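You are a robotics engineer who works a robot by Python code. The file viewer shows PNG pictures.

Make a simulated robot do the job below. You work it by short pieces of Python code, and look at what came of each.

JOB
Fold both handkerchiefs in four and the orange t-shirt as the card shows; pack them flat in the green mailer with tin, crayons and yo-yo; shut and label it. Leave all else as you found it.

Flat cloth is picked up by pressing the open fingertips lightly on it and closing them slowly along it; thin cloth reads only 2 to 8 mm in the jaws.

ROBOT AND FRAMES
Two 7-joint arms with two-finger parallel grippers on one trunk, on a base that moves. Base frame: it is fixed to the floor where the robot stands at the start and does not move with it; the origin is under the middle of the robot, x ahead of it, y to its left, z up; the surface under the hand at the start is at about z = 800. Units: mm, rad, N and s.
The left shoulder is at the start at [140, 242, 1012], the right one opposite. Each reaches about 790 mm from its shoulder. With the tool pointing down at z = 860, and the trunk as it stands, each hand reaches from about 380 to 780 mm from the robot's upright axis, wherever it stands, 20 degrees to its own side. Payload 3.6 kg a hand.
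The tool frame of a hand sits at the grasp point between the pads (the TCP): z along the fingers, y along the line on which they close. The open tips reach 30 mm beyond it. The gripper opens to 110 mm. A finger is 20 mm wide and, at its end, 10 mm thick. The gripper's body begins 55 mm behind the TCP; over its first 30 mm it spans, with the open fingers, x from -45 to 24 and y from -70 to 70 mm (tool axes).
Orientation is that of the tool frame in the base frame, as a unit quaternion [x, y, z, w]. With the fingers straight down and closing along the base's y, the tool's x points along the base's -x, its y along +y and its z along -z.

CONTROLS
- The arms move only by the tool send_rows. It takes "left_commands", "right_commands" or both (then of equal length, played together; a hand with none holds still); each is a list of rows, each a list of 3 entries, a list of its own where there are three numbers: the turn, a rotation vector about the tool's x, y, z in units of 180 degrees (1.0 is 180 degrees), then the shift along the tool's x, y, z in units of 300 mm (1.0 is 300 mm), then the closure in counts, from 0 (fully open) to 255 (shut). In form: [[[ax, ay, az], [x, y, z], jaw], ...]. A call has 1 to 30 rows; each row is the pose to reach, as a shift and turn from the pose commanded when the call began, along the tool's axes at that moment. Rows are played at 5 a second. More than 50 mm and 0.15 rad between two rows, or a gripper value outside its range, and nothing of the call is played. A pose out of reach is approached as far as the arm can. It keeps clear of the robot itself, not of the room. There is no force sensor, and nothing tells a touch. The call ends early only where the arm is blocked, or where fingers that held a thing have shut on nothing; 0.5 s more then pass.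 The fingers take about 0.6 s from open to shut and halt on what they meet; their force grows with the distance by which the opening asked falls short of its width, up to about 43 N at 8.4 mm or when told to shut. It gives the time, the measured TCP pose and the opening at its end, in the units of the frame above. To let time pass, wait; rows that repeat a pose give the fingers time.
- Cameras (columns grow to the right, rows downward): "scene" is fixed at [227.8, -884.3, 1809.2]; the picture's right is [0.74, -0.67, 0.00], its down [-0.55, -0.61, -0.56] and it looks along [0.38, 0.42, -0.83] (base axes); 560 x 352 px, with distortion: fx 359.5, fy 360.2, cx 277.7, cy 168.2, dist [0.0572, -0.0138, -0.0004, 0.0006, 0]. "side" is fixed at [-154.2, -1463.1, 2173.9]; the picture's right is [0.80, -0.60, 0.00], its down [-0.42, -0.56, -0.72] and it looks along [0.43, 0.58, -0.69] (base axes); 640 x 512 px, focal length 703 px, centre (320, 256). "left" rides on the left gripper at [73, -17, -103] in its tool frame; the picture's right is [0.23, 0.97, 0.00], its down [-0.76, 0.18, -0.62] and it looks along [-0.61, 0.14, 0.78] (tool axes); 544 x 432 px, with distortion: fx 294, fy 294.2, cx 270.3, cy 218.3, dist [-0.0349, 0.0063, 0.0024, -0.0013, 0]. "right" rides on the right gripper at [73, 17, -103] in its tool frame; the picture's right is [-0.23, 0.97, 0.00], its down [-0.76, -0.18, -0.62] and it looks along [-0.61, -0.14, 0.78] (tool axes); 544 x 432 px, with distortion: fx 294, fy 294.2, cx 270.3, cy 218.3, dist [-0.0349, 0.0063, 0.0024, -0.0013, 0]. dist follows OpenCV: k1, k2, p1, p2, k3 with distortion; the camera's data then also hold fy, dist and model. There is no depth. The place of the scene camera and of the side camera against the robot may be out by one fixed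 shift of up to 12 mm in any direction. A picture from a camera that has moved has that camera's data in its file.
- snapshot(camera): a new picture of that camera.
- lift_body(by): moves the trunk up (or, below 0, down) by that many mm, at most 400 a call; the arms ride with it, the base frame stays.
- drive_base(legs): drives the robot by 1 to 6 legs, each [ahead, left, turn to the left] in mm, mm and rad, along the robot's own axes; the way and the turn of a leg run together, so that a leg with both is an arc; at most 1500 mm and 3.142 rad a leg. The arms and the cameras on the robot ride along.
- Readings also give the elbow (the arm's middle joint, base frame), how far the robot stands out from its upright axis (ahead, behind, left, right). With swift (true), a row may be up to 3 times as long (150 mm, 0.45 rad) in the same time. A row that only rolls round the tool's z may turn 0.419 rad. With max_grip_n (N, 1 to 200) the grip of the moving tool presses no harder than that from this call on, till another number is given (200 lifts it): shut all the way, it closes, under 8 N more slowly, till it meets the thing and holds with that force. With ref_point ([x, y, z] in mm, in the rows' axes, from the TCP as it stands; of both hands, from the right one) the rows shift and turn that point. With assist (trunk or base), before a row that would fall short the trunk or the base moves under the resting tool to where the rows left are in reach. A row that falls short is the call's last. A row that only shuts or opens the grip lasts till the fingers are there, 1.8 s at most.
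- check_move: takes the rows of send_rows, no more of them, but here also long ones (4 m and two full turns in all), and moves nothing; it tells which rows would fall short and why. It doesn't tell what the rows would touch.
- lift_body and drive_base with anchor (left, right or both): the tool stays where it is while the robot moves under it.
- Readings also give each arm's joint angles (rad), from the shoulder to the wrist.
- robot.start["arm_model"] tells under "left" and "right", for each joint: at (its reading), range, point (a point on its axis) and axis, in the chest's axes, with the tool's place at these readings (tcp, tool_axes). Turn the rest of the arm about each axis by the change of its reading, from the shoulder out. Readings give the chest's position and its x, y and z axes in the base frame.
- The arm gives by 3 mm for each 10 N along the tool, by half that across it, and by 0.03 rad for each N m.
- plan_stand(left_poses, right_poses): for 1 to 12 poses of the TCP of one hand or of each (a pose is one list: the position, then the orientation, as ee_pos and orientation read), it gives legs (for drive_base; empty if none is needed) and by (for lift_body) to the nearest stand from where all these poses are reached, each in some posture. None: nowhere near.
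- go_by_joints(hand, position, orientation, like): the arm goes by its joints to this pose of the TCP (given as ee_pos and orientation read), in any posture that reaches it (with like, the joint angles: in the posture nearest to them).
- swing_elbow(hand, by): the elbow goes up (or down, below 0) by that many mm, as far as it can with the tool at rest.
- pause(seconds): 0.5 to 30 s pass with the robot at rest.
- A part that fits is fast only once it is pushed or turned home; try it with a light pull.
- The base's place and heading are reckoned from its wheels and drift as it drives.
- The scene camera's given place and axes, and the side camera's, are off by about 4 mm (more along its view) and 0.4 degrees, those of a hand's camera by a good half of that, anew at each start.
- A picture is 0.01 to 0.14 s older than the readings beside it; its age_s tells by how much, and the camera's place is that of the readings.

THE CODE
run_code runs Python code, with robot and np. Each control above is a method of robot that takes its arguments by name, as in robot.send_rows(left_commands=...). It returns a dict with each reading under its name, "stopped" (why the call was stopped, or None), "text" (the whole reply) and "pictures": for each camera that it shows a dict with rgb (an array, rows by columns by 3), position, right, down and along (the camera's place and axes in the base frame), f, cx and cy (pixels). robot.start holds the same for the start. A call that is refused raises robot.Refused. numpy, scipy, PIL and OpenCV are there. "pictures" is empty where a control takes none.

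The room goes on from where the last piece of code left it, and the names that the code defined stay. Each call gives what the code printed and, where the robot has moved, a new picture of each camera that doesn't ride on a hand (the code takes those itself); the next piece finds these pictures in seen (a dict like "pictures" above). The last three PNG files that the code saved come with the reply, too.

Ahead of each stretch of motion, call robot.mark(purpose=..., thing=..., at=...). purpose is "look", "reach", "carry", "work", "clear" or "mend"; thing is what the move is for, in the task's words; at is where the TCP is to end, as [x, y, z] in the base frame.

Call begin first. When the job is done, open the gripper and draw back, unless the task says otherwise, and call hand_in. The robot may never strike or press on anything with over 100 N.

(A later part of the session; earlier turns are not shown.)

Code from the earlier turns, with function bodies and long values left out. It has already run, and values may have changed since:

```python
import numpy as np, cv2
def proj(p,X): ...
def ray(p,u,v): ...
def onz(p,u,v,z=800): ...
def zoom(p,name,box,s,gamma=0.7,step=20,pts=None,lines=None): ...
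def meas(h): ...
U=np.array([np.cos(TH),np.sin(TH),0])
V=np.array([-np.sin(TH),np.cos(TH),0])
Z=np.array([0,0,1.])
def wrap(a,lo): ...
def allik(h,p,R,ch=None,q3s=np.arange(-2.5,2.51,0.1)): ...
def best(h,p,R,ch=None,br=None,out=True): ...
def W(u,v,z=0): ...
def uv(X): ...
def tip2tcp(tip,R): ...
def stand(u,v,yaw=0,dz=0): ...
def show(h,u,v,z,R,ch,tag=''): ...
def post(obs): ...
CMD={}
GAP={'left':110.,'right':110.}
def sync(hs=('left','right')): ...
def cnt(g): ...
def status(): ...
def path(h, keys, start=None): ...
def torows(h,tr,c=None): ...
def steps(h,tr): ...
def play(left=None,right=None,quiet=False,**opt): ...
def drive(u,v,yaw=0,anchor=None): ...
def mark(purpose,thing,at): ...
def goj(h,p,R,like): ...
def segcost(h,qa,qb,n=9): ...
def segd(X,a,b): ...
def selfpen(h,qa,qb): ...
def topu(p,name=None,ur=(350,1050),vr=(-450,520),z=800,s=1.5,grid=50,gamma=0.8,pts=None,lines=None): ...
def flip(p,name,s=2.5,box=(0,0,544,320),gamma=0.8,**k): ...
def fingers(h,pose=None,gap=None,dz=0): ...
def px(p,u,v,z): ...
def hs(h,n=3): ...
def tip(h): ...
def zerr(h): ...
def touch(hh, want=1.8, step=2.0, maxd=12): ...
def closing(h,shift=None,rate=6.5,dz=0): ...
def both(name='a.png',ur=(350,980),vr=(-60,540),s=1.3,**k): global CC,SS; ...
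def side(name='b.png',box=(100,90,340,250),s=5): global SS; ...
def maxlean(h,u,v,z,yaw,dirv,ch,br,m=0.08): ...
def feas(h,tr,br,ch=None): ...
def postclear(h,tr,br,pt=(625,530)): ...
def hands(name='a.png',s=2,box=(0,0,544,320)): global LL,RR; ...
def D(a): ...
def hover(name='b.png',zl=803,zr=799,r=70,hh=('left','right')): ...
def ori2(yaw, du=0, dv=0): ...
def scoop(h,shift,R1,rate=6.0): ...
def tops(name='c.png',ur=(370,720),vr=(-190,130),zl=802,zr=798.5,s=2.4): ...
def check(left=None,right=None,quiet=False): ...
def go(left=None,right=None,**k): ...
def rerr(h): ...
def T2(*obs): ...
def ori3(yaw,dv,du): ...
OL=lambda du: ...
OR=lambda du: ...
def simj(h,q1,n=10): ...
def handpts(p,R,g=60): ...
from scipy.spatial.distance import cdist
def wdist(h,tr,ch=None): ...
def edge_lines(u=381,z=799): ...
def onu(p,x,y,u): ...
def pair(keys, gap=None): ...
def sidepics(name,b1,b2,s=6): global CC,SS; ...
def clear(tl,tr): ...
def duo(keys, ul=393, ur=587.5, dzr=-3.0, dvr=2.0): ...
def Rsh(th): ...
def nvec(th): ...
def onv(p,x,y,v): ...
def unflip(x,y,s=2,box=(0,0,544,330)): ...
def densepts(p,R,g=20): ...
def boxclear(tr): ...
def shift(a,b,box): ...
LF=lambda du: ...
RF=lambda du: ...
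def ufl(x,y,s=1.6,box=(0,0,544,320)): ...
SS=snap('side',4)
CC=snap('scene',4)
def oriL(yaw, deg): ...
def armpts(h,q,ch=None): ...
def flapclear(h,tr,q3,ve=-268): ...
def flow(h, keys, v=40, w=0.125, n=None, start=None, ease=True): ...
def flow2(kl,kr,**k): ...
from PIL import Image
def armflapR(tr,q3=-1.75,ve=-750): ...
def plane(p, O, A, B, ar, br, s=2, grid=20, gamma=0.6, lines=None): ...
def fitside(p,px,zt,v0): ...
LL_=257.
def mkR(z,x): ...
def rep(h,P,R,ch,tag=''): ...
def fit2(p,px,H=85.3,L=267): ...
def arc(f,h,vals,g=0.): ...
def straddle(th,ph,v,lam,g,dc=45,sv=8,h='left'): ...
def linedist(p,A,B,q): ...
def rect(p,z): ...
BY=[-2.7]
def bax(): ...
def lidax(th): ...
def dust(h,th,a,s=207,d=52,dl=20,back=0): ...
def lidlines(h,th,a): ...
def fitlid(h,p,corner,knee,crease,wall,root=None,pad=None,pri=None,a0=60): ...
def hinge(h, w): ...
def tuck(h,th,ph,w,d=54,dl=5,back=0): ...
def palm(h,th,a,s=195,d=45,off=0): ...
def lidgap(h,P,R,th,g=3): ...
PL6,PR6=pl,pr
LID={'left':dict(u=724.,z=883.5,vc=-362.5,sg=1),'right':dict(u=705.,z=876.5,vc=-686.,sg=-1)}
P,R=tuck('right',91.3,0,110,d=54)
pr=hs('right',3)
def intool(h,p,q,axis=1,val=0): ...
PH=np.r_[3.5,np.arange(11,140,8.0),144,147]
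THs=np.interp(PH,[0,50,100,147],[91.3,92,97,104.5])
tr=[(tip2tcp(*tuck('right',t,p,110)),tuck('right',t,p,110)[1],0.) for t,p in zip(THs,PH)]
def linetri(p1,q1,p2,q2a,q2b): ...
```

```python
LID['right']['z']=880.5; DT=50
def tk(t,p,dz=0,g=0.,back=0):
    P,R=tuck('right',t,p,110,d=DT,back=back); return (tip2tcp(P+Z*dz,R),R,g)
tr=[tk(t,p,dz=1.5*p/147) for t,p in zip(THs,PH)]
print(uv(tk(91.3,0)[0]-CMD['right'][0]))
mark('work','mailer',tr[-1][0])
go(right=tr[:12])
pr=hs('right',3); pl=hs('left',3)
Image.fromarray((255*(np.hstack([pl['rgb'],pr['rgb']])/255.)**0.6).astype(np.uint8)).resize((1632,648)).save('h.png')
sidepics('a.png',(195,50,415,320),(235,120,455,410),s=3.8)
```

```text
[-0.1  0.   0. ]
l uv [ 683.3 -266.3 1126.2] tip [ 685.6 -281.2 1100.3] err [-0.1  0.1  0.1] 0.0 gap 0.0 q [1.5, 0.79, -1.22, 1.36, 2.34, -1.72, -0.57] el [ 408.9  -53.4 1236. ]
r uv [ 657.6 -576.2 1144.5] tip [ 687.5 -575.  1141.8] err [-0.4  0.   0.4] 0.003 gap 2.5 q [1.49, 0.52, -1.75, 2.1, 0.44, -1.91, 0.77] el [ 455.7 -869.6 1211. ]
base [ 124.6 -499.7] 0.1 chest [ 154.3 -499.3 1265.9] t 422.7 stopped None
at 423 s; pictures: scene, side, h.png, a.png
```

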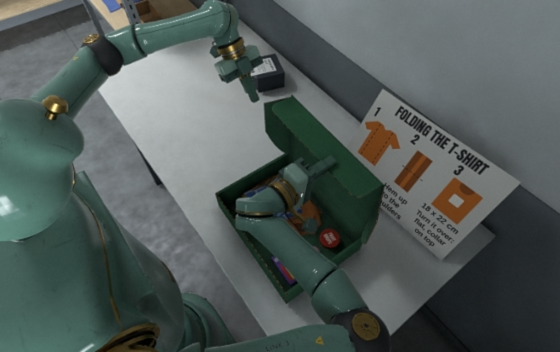

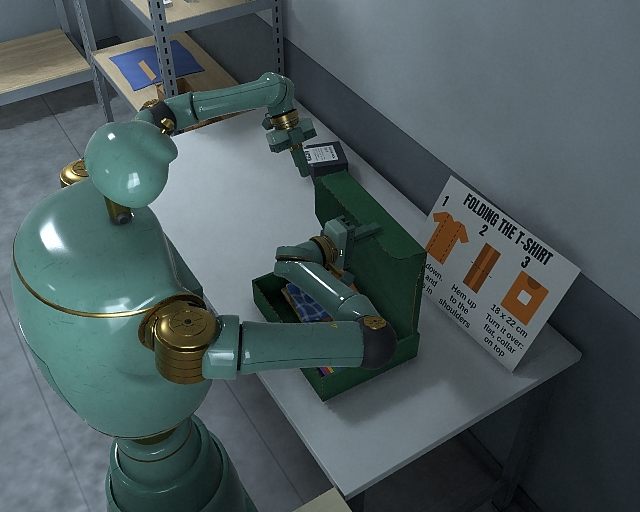

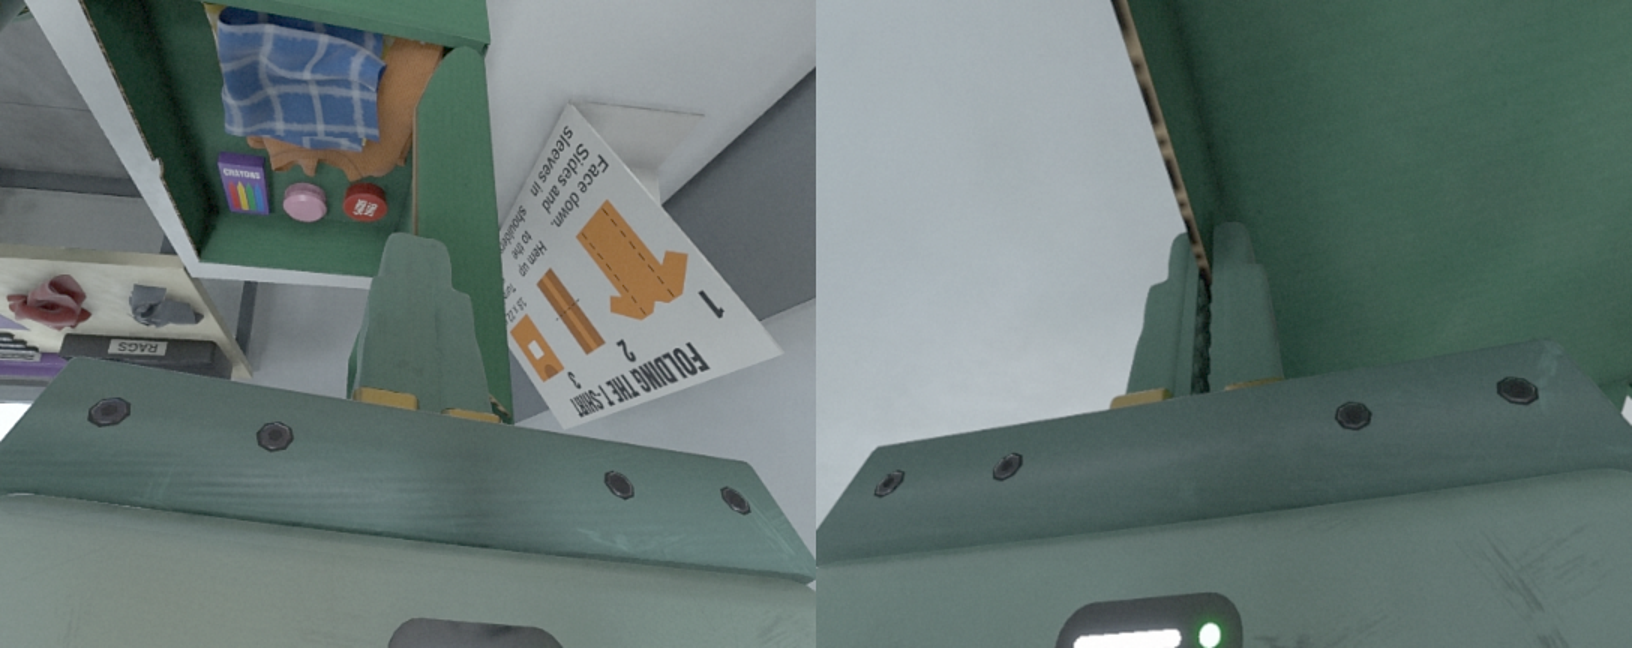

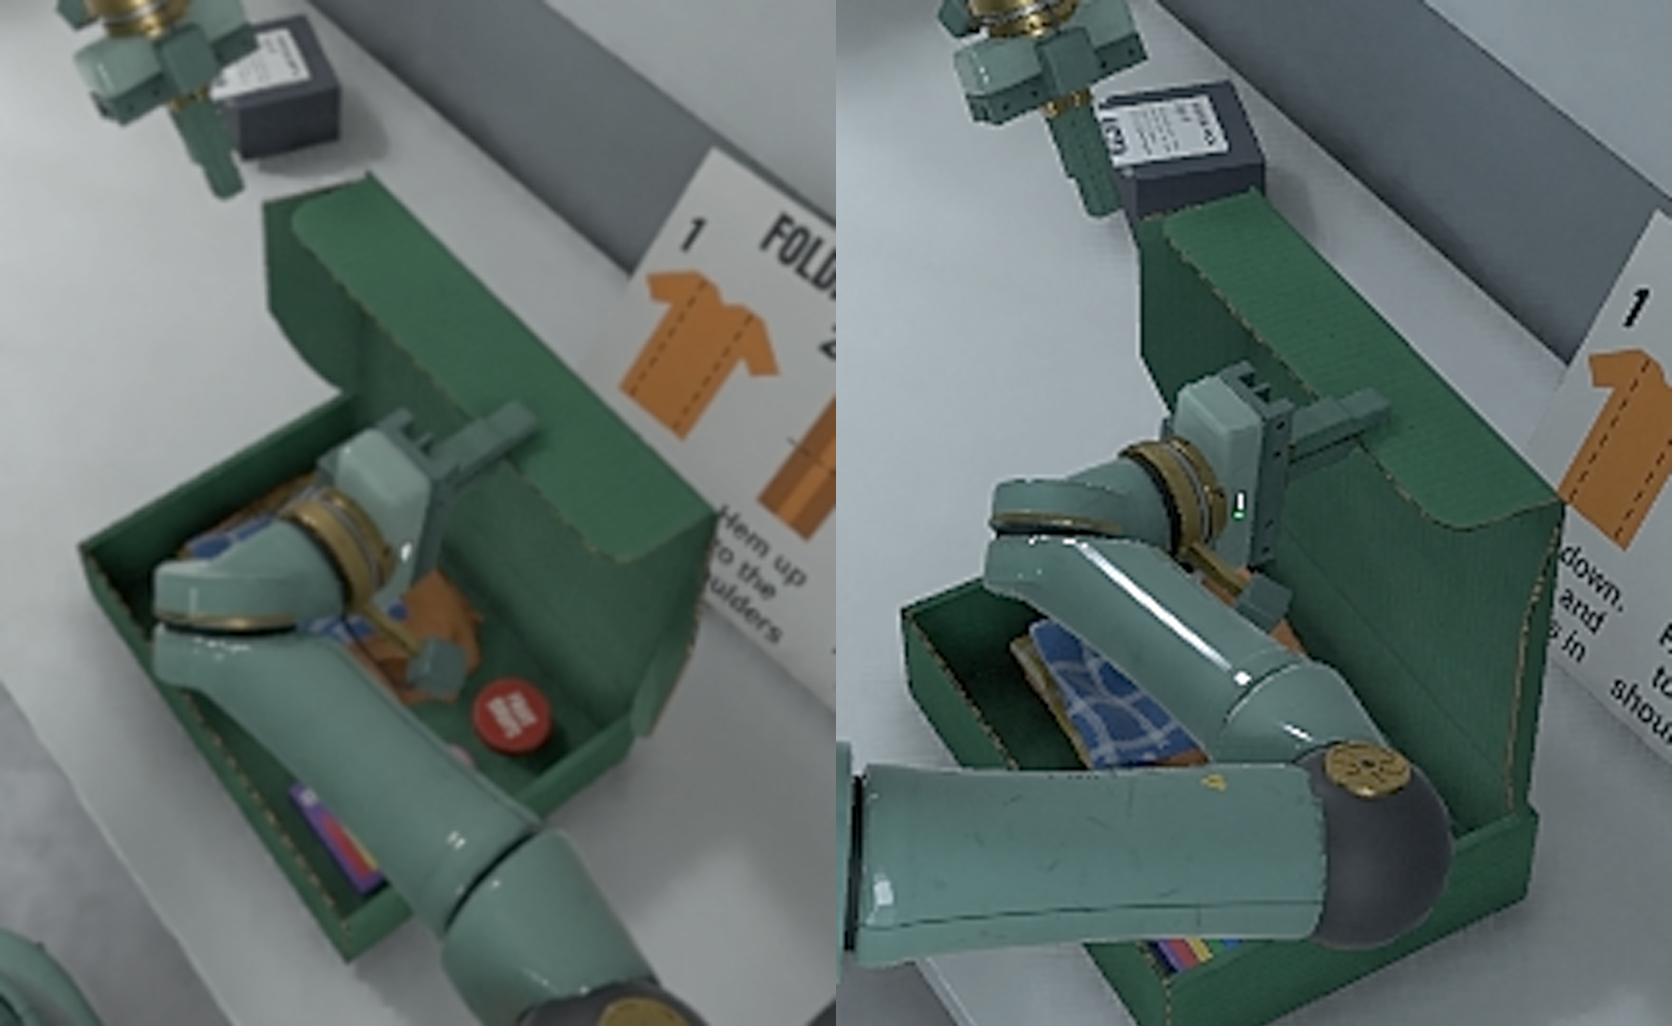

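```python
b=zoom(pl,None,(40,0,360,290),3,step=20,gamma=0.5)
Image.fromarray(b).save('a.png')
S2,C2=SS,CC
Image.fromarray(np.hstack([rect(SS,895),rect(CC,895)])).save('b.png')
```

```text
at 423 s; pictures: a.png, b.png
```

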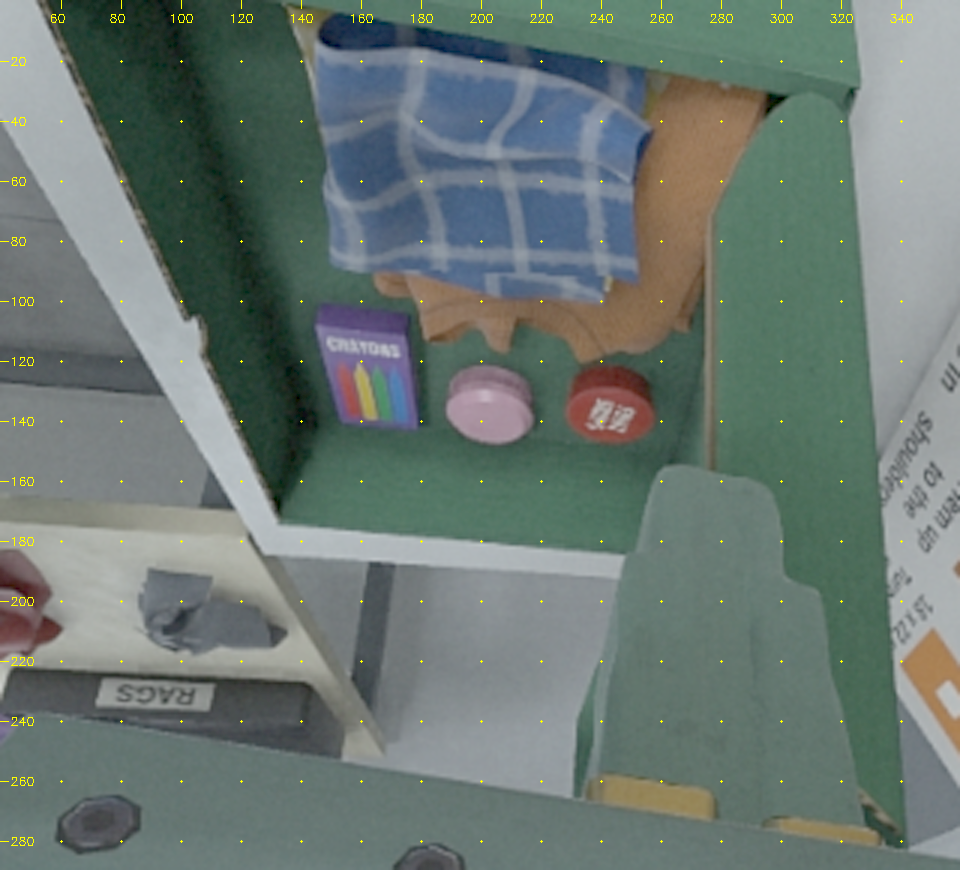

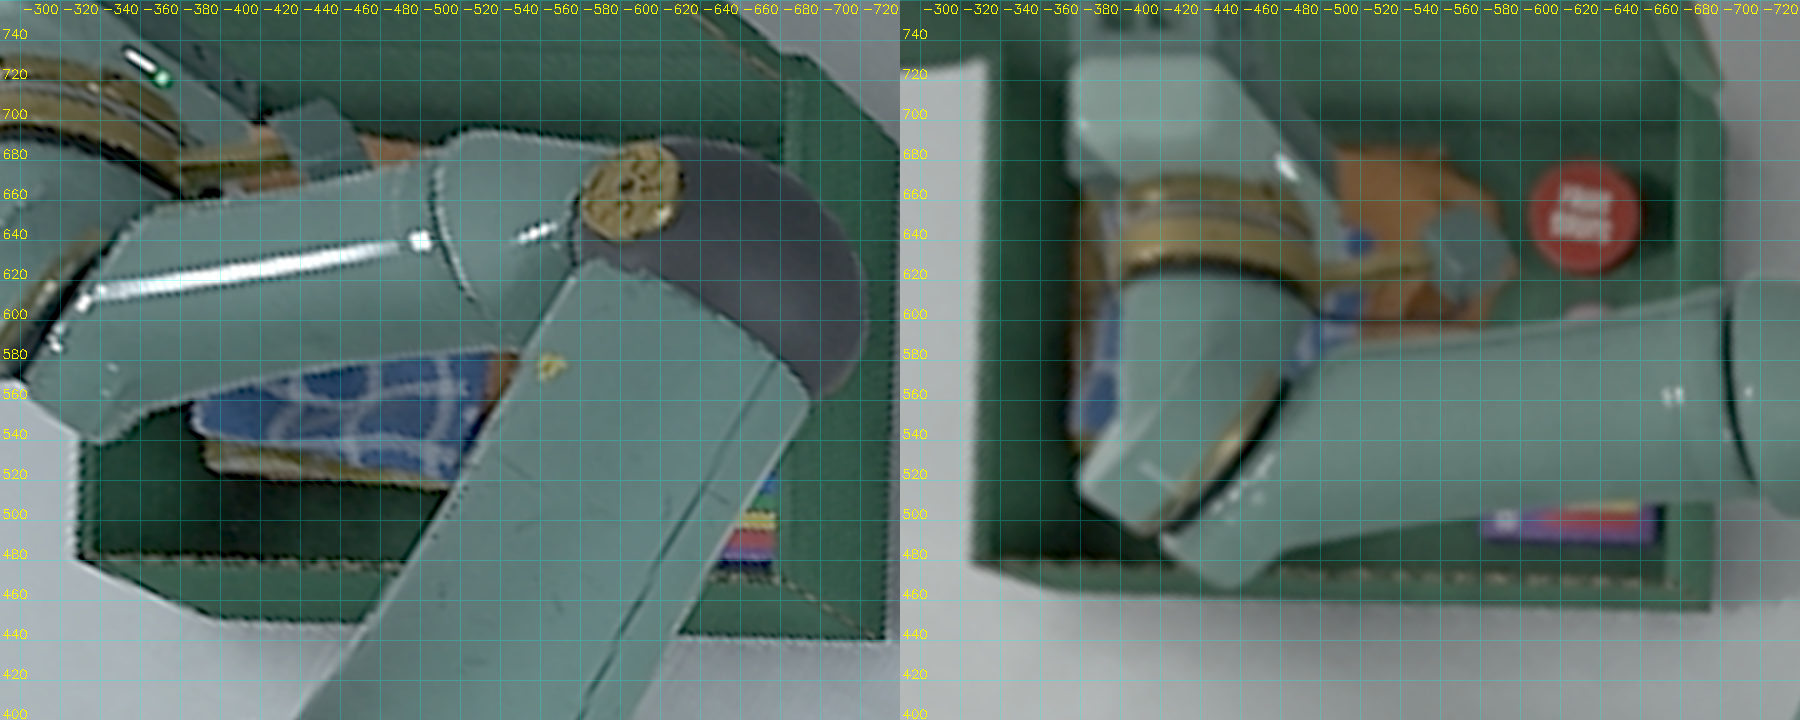

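```python
t0=THs[11]; p0=PH[11]; print(t0,p0)
Cr=hinge('right',110)+LL_*lidax(t0)[0]+Z*1.5*p0/147; print(uv(Cr))
Hn=Cr-LL_*Z; sh=Hn-hinge('right',110); print(uv(sh))
for h in LID: LID[h]['u']+=float(sh@U); LID[h]['vc']+=float(sh@V)
LID['right']['z']+=float(sh[2]); print(LID)
pn=p0-(t0-90); print(pn, uv(tk(90,pn)[0]-CMD['right'][0]))
tr=[tk(90,p) for p in (pn+4,pn+12,pn+20,pn+28,pn+36,pn+44,pn+51,140)]
mark('work','mailer',tr[-1][0])
go(right=tr)
pr=hs('right',3); pl=hs('left',3)
Image.fromarray((255*(np.hstack([pl['rgb'],pr['rgb']])/255.)**0.6).astype(np.uint8)).resize((1632,648)).save('h.png')
sidepics('a.png',(195,50,415,320),(235,120,455,410),s=3.8)
```

```text
96.1 91.0
[ 737.7 -577.5 1137. ]
[27.3 -1.3 -0.5]
{'left': {'u': 751.277262103786, 'z': 883.5, 'vc': -363.8340806835362, 'sg': 1}, 'right': {'u': 732.277262103786, 'z': 879.973423070805, 'vc': -687.3340806835362, 'sg': -1}}
84.9 [0. 0. 0.]
l uv [ 683.8 -266.2 1126. ] tip [ 686.1 -281.2 1100.1] err [ 0.4  0.1 -0.1] 0.0 gap 0.0 q [1.5, 0.79, -1.22, 1.36, 2.34, -1.72, -0.57] el [ 408.9  -53.4 1236. ]
r uv [ 686.4 -577.7 1075.8] tip [ 705.8 -575.9 1098.6] err [ 0.1 -0.1  0. ] 0.007 gap 2.5 q [1.16, 0.23, -1.95, 1.16, -0.52, -2.17, 1.43] el [ 441.1 -785.5 1106. ]
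base [ 124.6 -499.7] 0.1 chest [ 154.8 -499.2 1266. ] t 425.1 stopped None
at 425 s; pictures: scene, side, h.png, a.png
```

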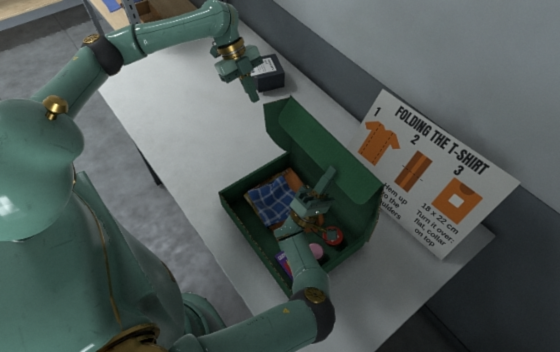

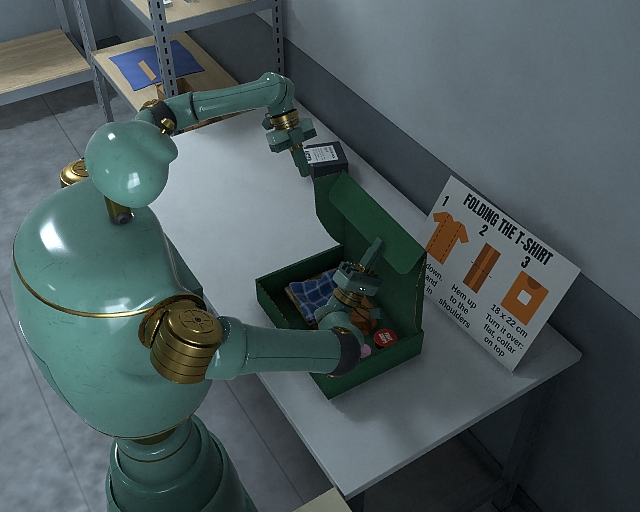

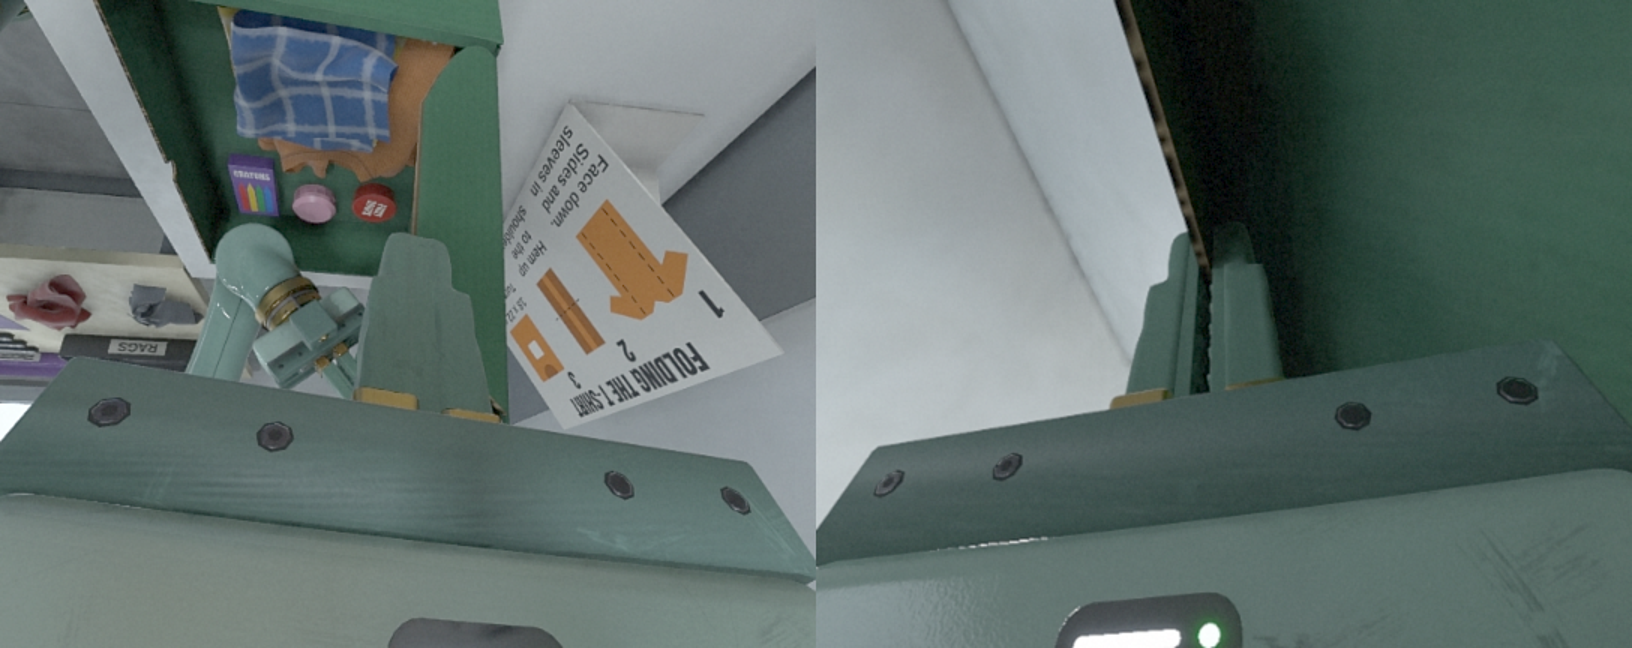

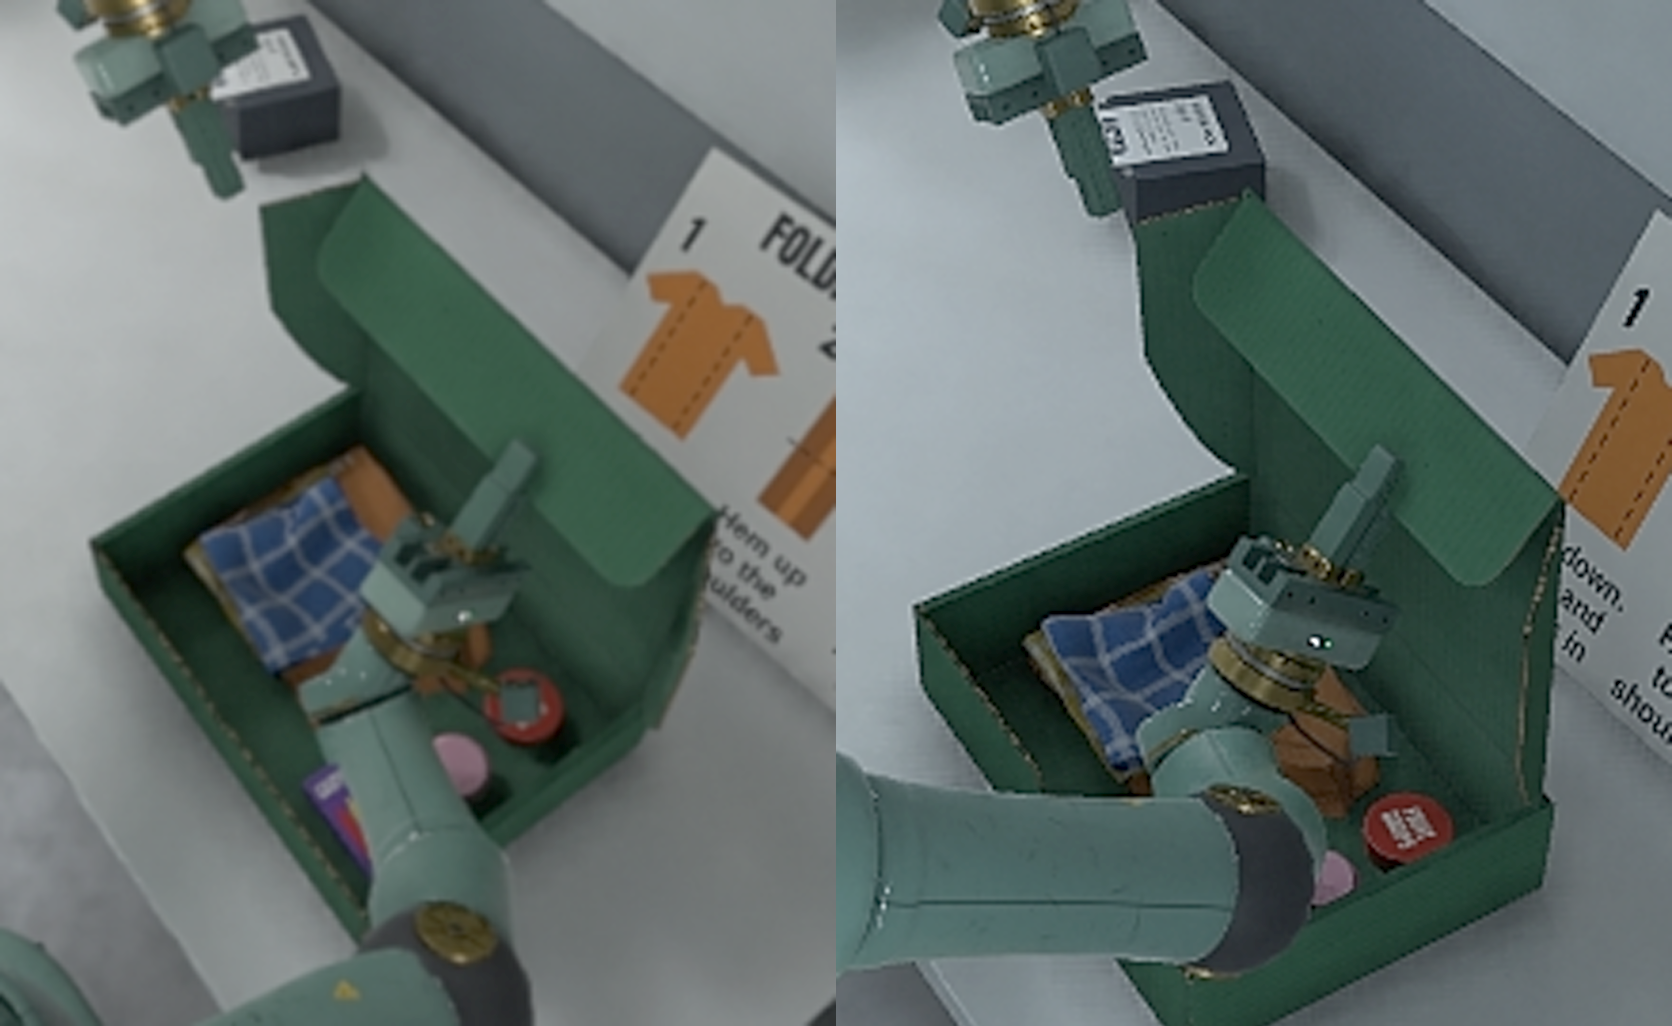

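```python
zoom(pl,'a.png',(100,100,300,280),5,step=10,gamma=0.6)
P,R=meas('right'); wr=P-190*R.as_matrix()[:,2]; print(uv(wr),proj(pl,wr))
d=ray(pl,166,149.5); c=pl['position']; print('silhouette distance',np.linalg.norm(np.cross(wr-c,d)))
print([uv(onz(pl,*q,884)).round(1).tolist() for q in ((66,2),(108,104),(140,168),(335,29.5))])
```

```text
[ 563.4 -588.7  931.4] [167.8 170.8]
silhouette distance 33.99450305485245
[[498.3, -358.3, 884.0], [491.4, -497.9, 884.0], [493.0, -670.7, 884.0], [761.9, -346.4, 884.0]]
at 425 s; pictures: a.png
```

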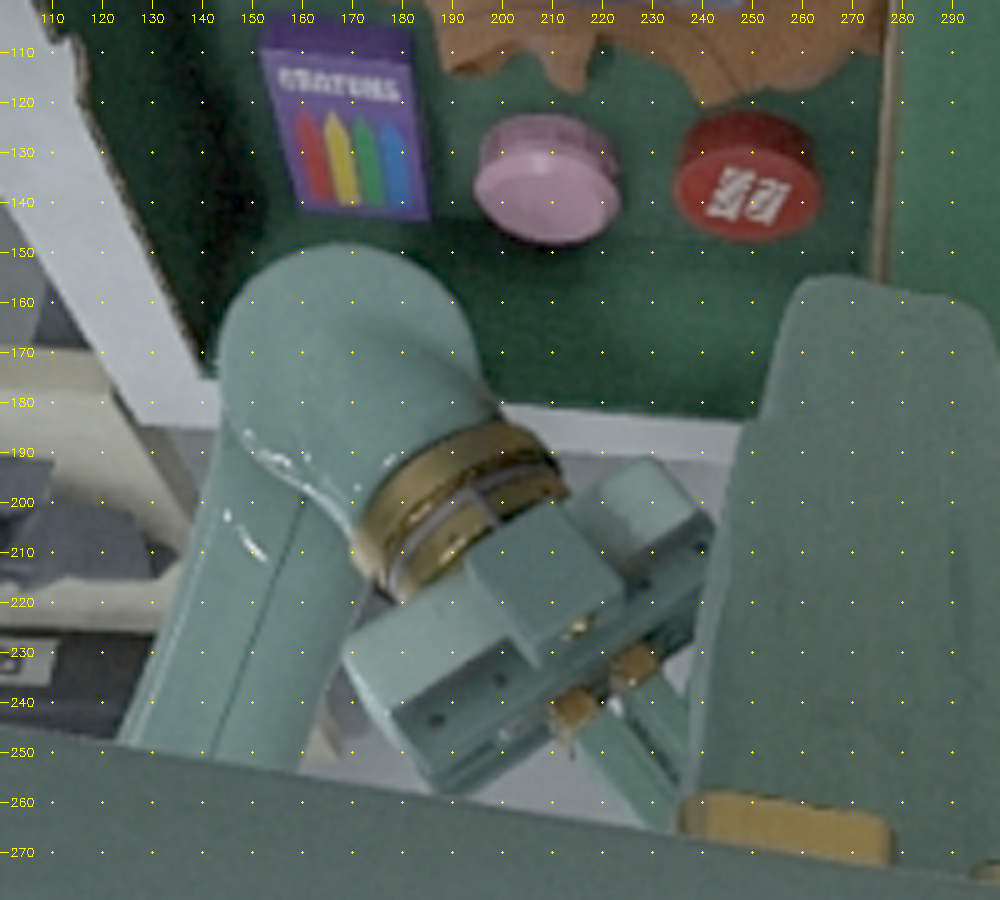

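```python
def tk2(p,du,g=0.,back=0):
    a=tk(90,p,g=g,back=back); return (a[0]+U*du,a[1],a[2])
tr=[tk2(145,0),tk2(149,0),tk2(149,0),tk2(145,1),tk2(137,3),tk2(129,6),tk2(121,9),tk2(113,11),tk2(105,12),tk2(99,12),tk2(97,12)]
mark('work','mailer',tr[-1][0])
go(right=tr,quiet=True)
GAP['right']=13
go(right=path('right',[(None,None,60,2)]),max_grip_n=200)
pr=hs('right',3); pl=hs('left',3)
Image.fromarray((255*(np.hstack([pl['rgb'],pr['rgb']])/255.)**0.6).astype(np.uint8)).resize((1632,648)).save('h.png')
sidepics('a.png',(195,50,415,320),(235,120,455,410),s=3.8)
```

```text
l uv [ 683.7 -266.2 1126. ] tip [ 686.  -281.2 1100.1] err [ 0.3  0.1 -0.1] 0.0 gap 0.0 q [1.5, 0.8, -1.22, 1.36, 2.34, -1.72, -0.57] el [ 408.9  -53.4 1236. ]
r uv [ 670.1 -576.6 1126.9] tip [ 699.9 -575.3 1130.4] err [-0.2 -0.4 -0.3] 0.005 gap 59.5 q [1.43, 0.48, -1.86, 1.98, 0.14, -1.91, 0.87] el [ 455.7 -859.4 1191. ]
base [ 124.6 -499.7] 0.1 chest [ 154.7 -499.3 1265.2] t 428.9 stopped None
at 429 s; pictures: scene, side, h.png, a.png
```

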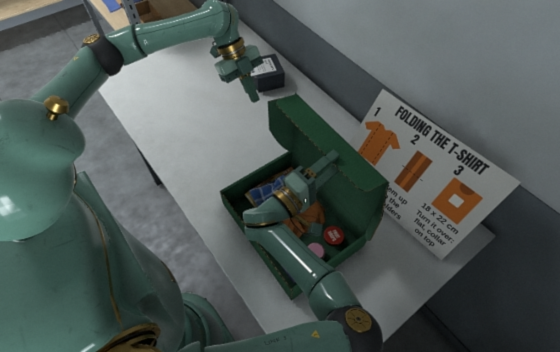

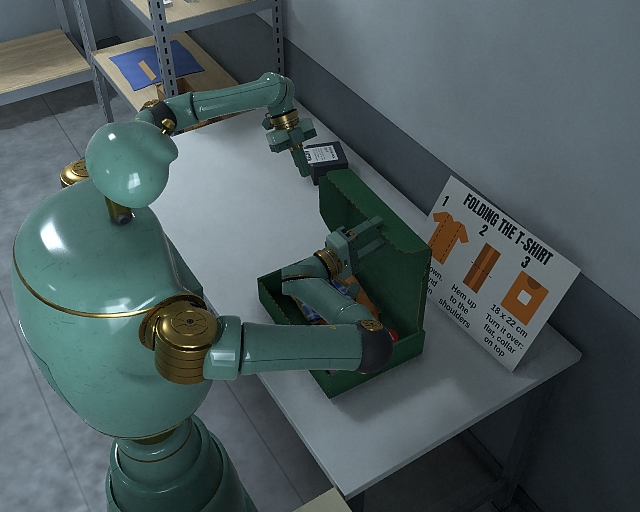

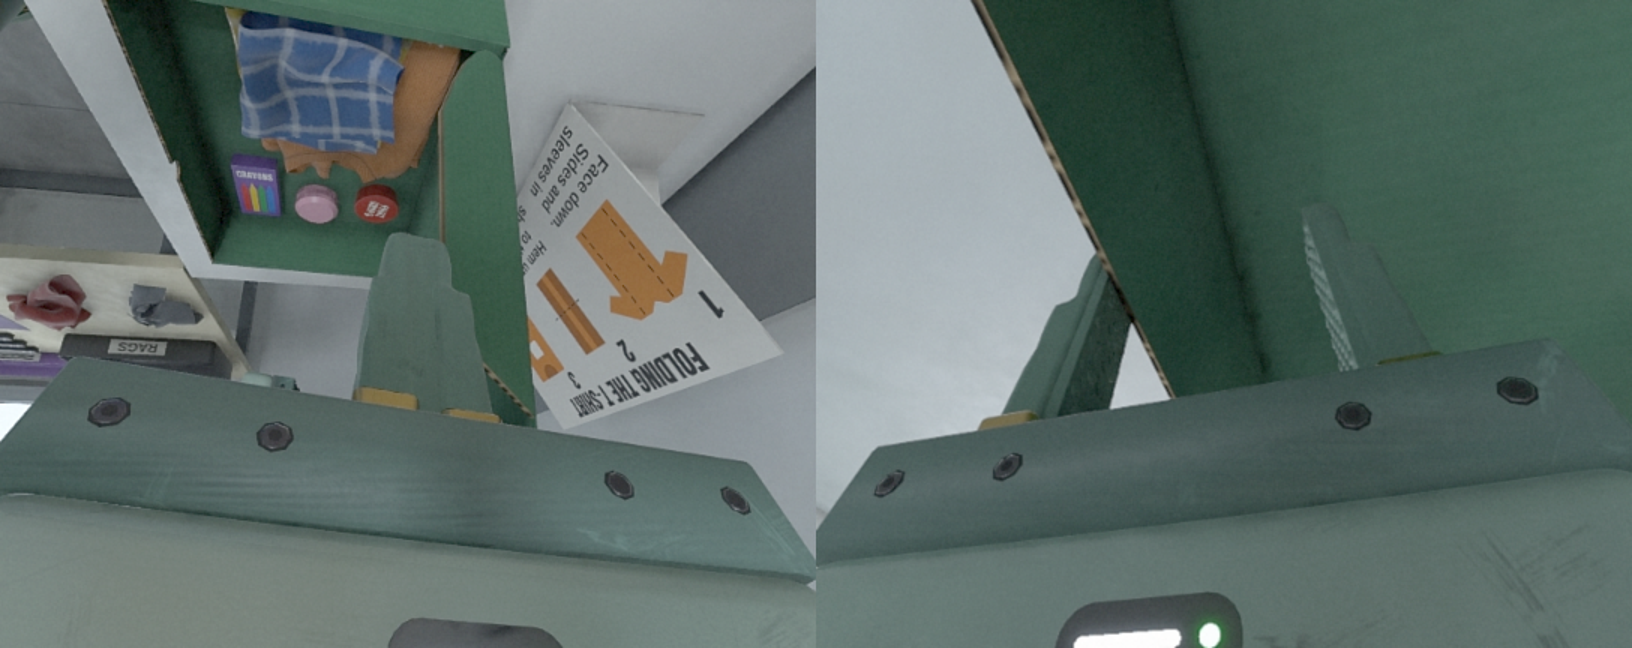

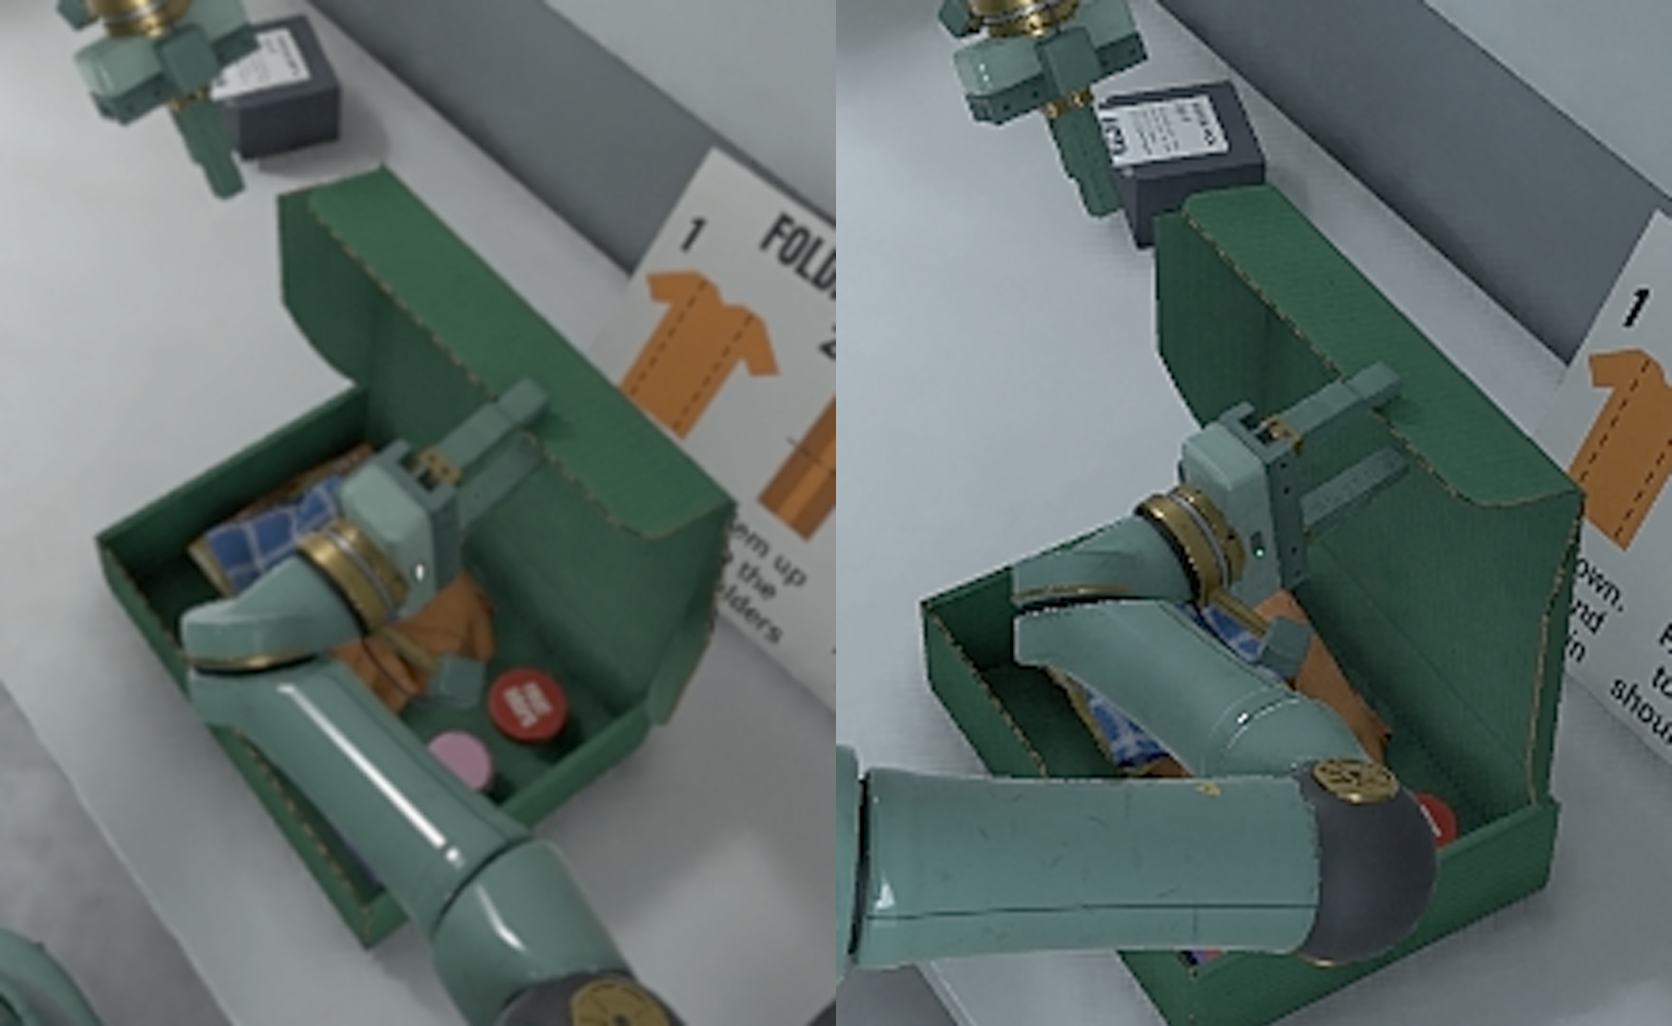

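```python
zoom(pl,'a.png',(60,0,380,290),3,step=20,gamma=0.5)
print([uv(onz(pl,*q,884)).round(1).tolist() for q in ((72,2),(112,105),(141,168),(339,31.5))])
BY[0]=-2.2
LID={'left':dict(u=763.5,z=883.5,vc=-362.,sg=1),'right':dict(u=748.,z=878.,vc=-686.,sg=-1)}
def cornerR(h,lean=18): return oriL(-45*LID[h]['sg']+BY[0],lean)
def corner(h,th,a,g,s=220,d=41,off=0,out=0,lean=18):
    # fingertip centre so that the outer pad's tip corner lies on the side flap at (s,d)
    R=cornerR(h,lean); M=R.as_matrix(); Ub,Vb=bax(); y=M[:,1]*np.sign(-M[:,1]@Ub); xh=M[:,0]-Z*M[2,0]; xh/=np.linalg.norm(xh)
    A=palm(h,th,a,s,d)-y*off+xh*out
    return A+9*M[:,0]+1.5*M[:,2]+y*g/2,R
def phiB(h,th,a,g,**k):
    P,R=corner(h,th,a,g,**k); M=R.as_matrix(); Ub,Vb=bax(); y=M[:,1]*np.sign(-M[:,1]@Ub); B=P-9*M[:,0]-1.5*M[:,2]+y*g/2
    es,n=lidax(th); X=B-hinge(h,0); ds,dn=X@es-LL_,X@n; r=np.hypot(ds,dn); ph=np.degrees(np.arctan2(dn,ds)+np.arcsin(1.5/r))
    return round(ph,1),round(r),round(float(-LID[h]['sg']*X@Vb)),round(float(B[2]-LID[h]['z']))
for th in (90,70,50,40,30,22,17,13): print(th,[(g,phiB('left',th,94,g)) for g in (104,70,55,45)])
PRE={h:corner(h,91,55,104,off=14,out=55) for h in LID}
print({h:uv(PRE[h][0]).round() for h in LID})
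Pn,Rn=tip('right'),CMD['right'][1]
kr=[(Pn+Z*9-U*8,None,66),(Pn+Z*12-U*62,None,72),(W(622,-640,1135),ori3(70,-10,-50),90),(*PRE['right'],104)]
kl=[(W(668,-296,1101),ori3(-70,22,-9),50),(*PRE['left'],104)]
T=flow2(kl,kr,v=42,w=0.135)
print(len(T['right']),min(clear(T['left'],T['right'])),check(**T))
def lidpts(th,a,ph):
    es,n=lidax(th); out=[]
    for h in LID:
        Ub,Vb=bax(); ed=LID[h]['sg']*Vb*np.cos(np.radians(a))+n*np.sin(np.radians(a))
        out+=[hinge(h,0)+s*es+d*ed for d in np.arange(0,77,6.3) for s in np.arange(114,253-d/3,6)]
    et=es*np.cos(np.radians(ph))+n*np.sin(np.radians(ph))
    for h in LID: out+=[hinge(h,w)+LL_*es+d*et for w in np.arange(4,165,7) for d in np.arange(0,79,6.5)]
    return uv(np.array(out))
def finepts(p,R,g):
    g=max(g,1); L=[(x,s*(g/2+y*t),z) for x in (-10,0,10) for s in (1,-1) for z in np.arange(30,-56,-6) for y in [np.interp(-z,[-30,-10,10,30,55],[9,11,17,20,24])] for t in (0,1)]
    return np.vstack([uv(p+np.array(L,float)@R.as_matrix().T),densepts(p,R,g)])
LP=lidpts(91,55,74)
for h in T: print(h,[int(cdist(finepts(*a),LP).min()) for a in T[h]])
```

```text
[[504.2, -357.4, 884.0], [496.4, -499.0, 884.0], [495.0, -670.2, 884.0], [766.9, -347.7, 884.0]]
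90 [(104, (np.float64(108.6), 120, 75, 220)), (70, (np.float64(113.1), 98, 51, 220)), (55, (np.float64(115.8), 88, 40, 220)), (45, (np.float64(118.0), 82, 33, 220))]
70 [(104, (np.float64(96.9), 111, 75, 193)), (70, (np.float64(103.9), 90, 51, 193)), (55, (np.float64(108.1), 81, 40, 193)), (45, (np.float64(111.4), 76, 33, 193))]
50 [(104, (np.float64(84.9), 98, 75, 142)), (70, (np.float64(94.8), 79, 51, 142)), (55, (np.float64(100.8), 72, 40, 142)), (45, (np.float64(105.5), 67, 33, 142))]
40 [(104, (np.float64(78.6), 90, 75, 110)), (70, (np.float64(90.5), 73, 51, 110)), (55, (np.float64(97.5), 66, 40, 110)), (45, (np.float64(103.0), 63, 33, 110))]
30 [(104, (np.float64(72.1), 82, 75, 74)), (70, (np.float64(86.2), 66, 51, 74)), (55, (np.float64(94.6), 61, 40, 74)), (45, (np.float64(100.9), 58, 33, 74))]
22 [(104, (np.float64(66.7), 75, 75, 44)), (70, (np.float64(82.9), 60, 51, 44)), (55, (np.float64(92.5), 56, 40, 44)), (45, (np.float64(99.7), 53, 33, 44))]
17 [(104, (np.float64(63.1), 71, 75, 25)), (70, (np.float64(81.0), 56, 51, 25)), (55, (np.float64(91.4), 52, 40, 25)), (45, (np.float64(99.1), 51, 33, 25))]
13 [(104, (np.float64(60.2), 67, 75, 10)), (70, (np.float64(79.5), 53, 51, 10)), (55, (np.float64(90.7), 50, 40, 10)), (45, (np.float64(98.9), 49, 33, 10))]
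{'left': array([ 665., -316., 1100.]), 'right': array([ 646., -725., 1094.])}
17 249 True
left [29, 29, 25, 24, 23, 23, 22, 22, 22, 22, 22, 22, 23, 25, 26, 28, 29]
right [16, 45, 52, 52, 49, 46, 41, 35, 28, 22, 15, 10, 26, 27, 18, 22, 29]
at 429 s; pictures: scene, side, a.png
```

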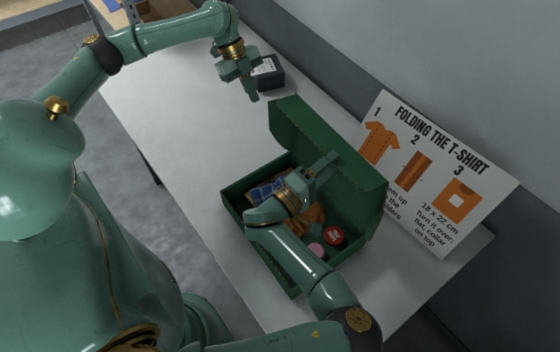

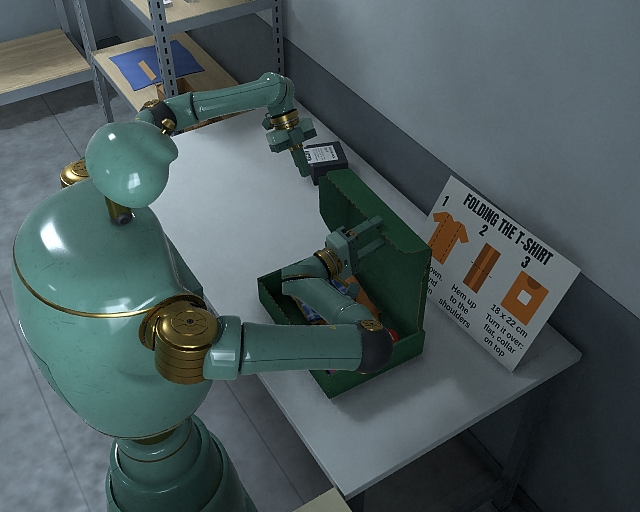

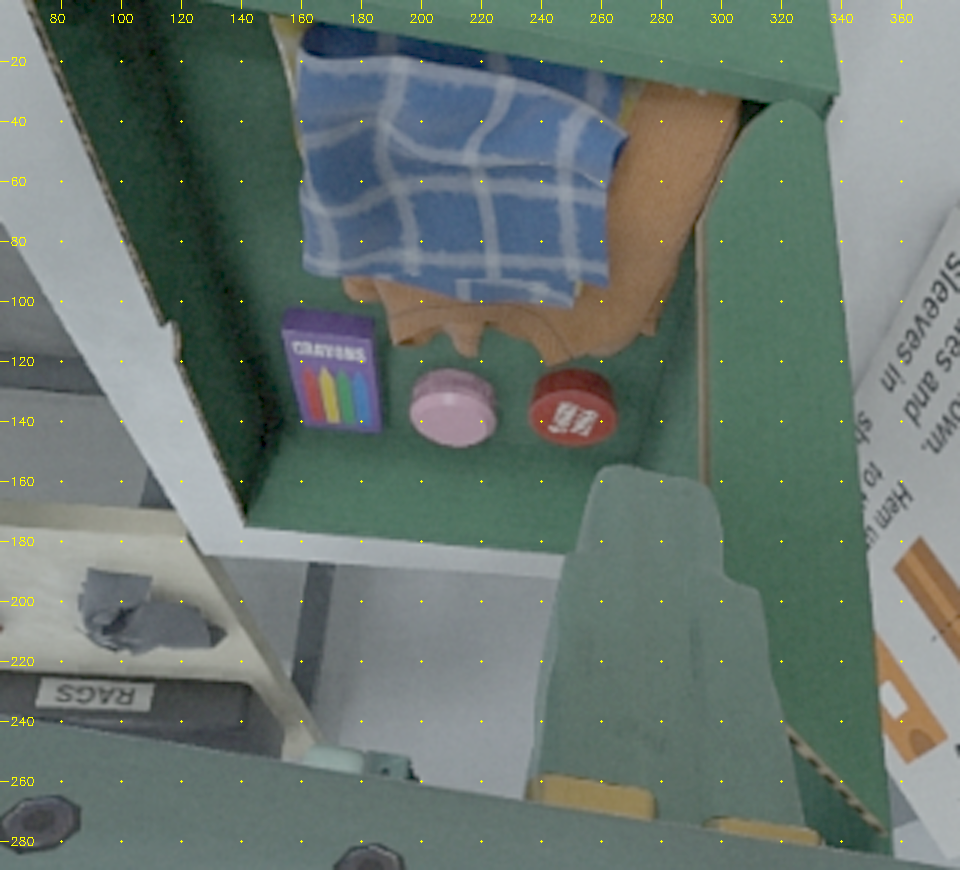

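```python
t1=path('right',[(Pn+Z*8-U*10,None,66,1)])
kr=[(Pn+Z*12-U*62,None,72),(W(606,-650,1135),ori3(70,-10,-50),90),(W(612,-716,1105),ori3(52,-12,-22),102),(*PRE['right'],104)]
tr=t1+flow('right',kr,v=42,w=0.135,start=t1[-1]); tl=flow('left',kl,n=len(tr))
print([int(cdist(finepts(*a),LP).min()) for a in tr])
mark('reach','mailer',tr[-1][0])
go(tl,tr)
pl=hs('left',4); pr=hs('right',4); PL7,PR7=pl,pr
def tucklines(h,th,ph):
    es,n=lidax(th); et=es*np.cos(np.radians(ph))+n*np.sin(np.radians(ph)); return [[hinge(h,w)+LL_*es+d*et for w,d in ((200,0),(4,0),(4,55),(11,71),(27,78),(200,78))]]
a=zoom(pl,None,(100,0,420,300),2.8,step=20,gamma=0.5,lines=lidlines('left',91,55)+tucklines('left',91,74)); b=zoom(pr,None,(125,0,445,300),2.8,step=20,gamma=0.5,lines=lidlines('right',91,55)+tucklines('right',91,74))
Image.fromarray(np.hstack([a,b])).save('b.png')
sidepics('a.png',(195,50,415,320),(235,120,455,410),s=3.8)
```

```text
[13, 23, 53, 57, 59, 58, 56, 50, 44, 38, 31, 34, 49, 38, 33, 27, 29]
l uv [ 658.6 -308.5 1128.3] tip [ 664.9 -315.2 1099.8] err [ 0.1  0.4 -0.1] 0.004 gap 103.8 q [1.68, 0.77, -1.47, 1.66, 2.08, -1.65, 0.56] el [ 416.9  -60.9 1273.9]
r uv [ 638.7 -731.5 1122.7] tip [ 645.6 -725.1 1094.2] err [-0.6 -0.6 -0.2] 0.005 gap 102.6 q [1.49, 0.9, -1.23, 1.78, 2.04, -1.79, 0.67] el [ 390.7 -966.6 1238.9]
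base [ 124.5 -499.7] 0.0 chest [ 154.4 -499.5 1265.8] t 432.8 stopped None
at 433 s; pictures: scene, side, b.png, a.png
```

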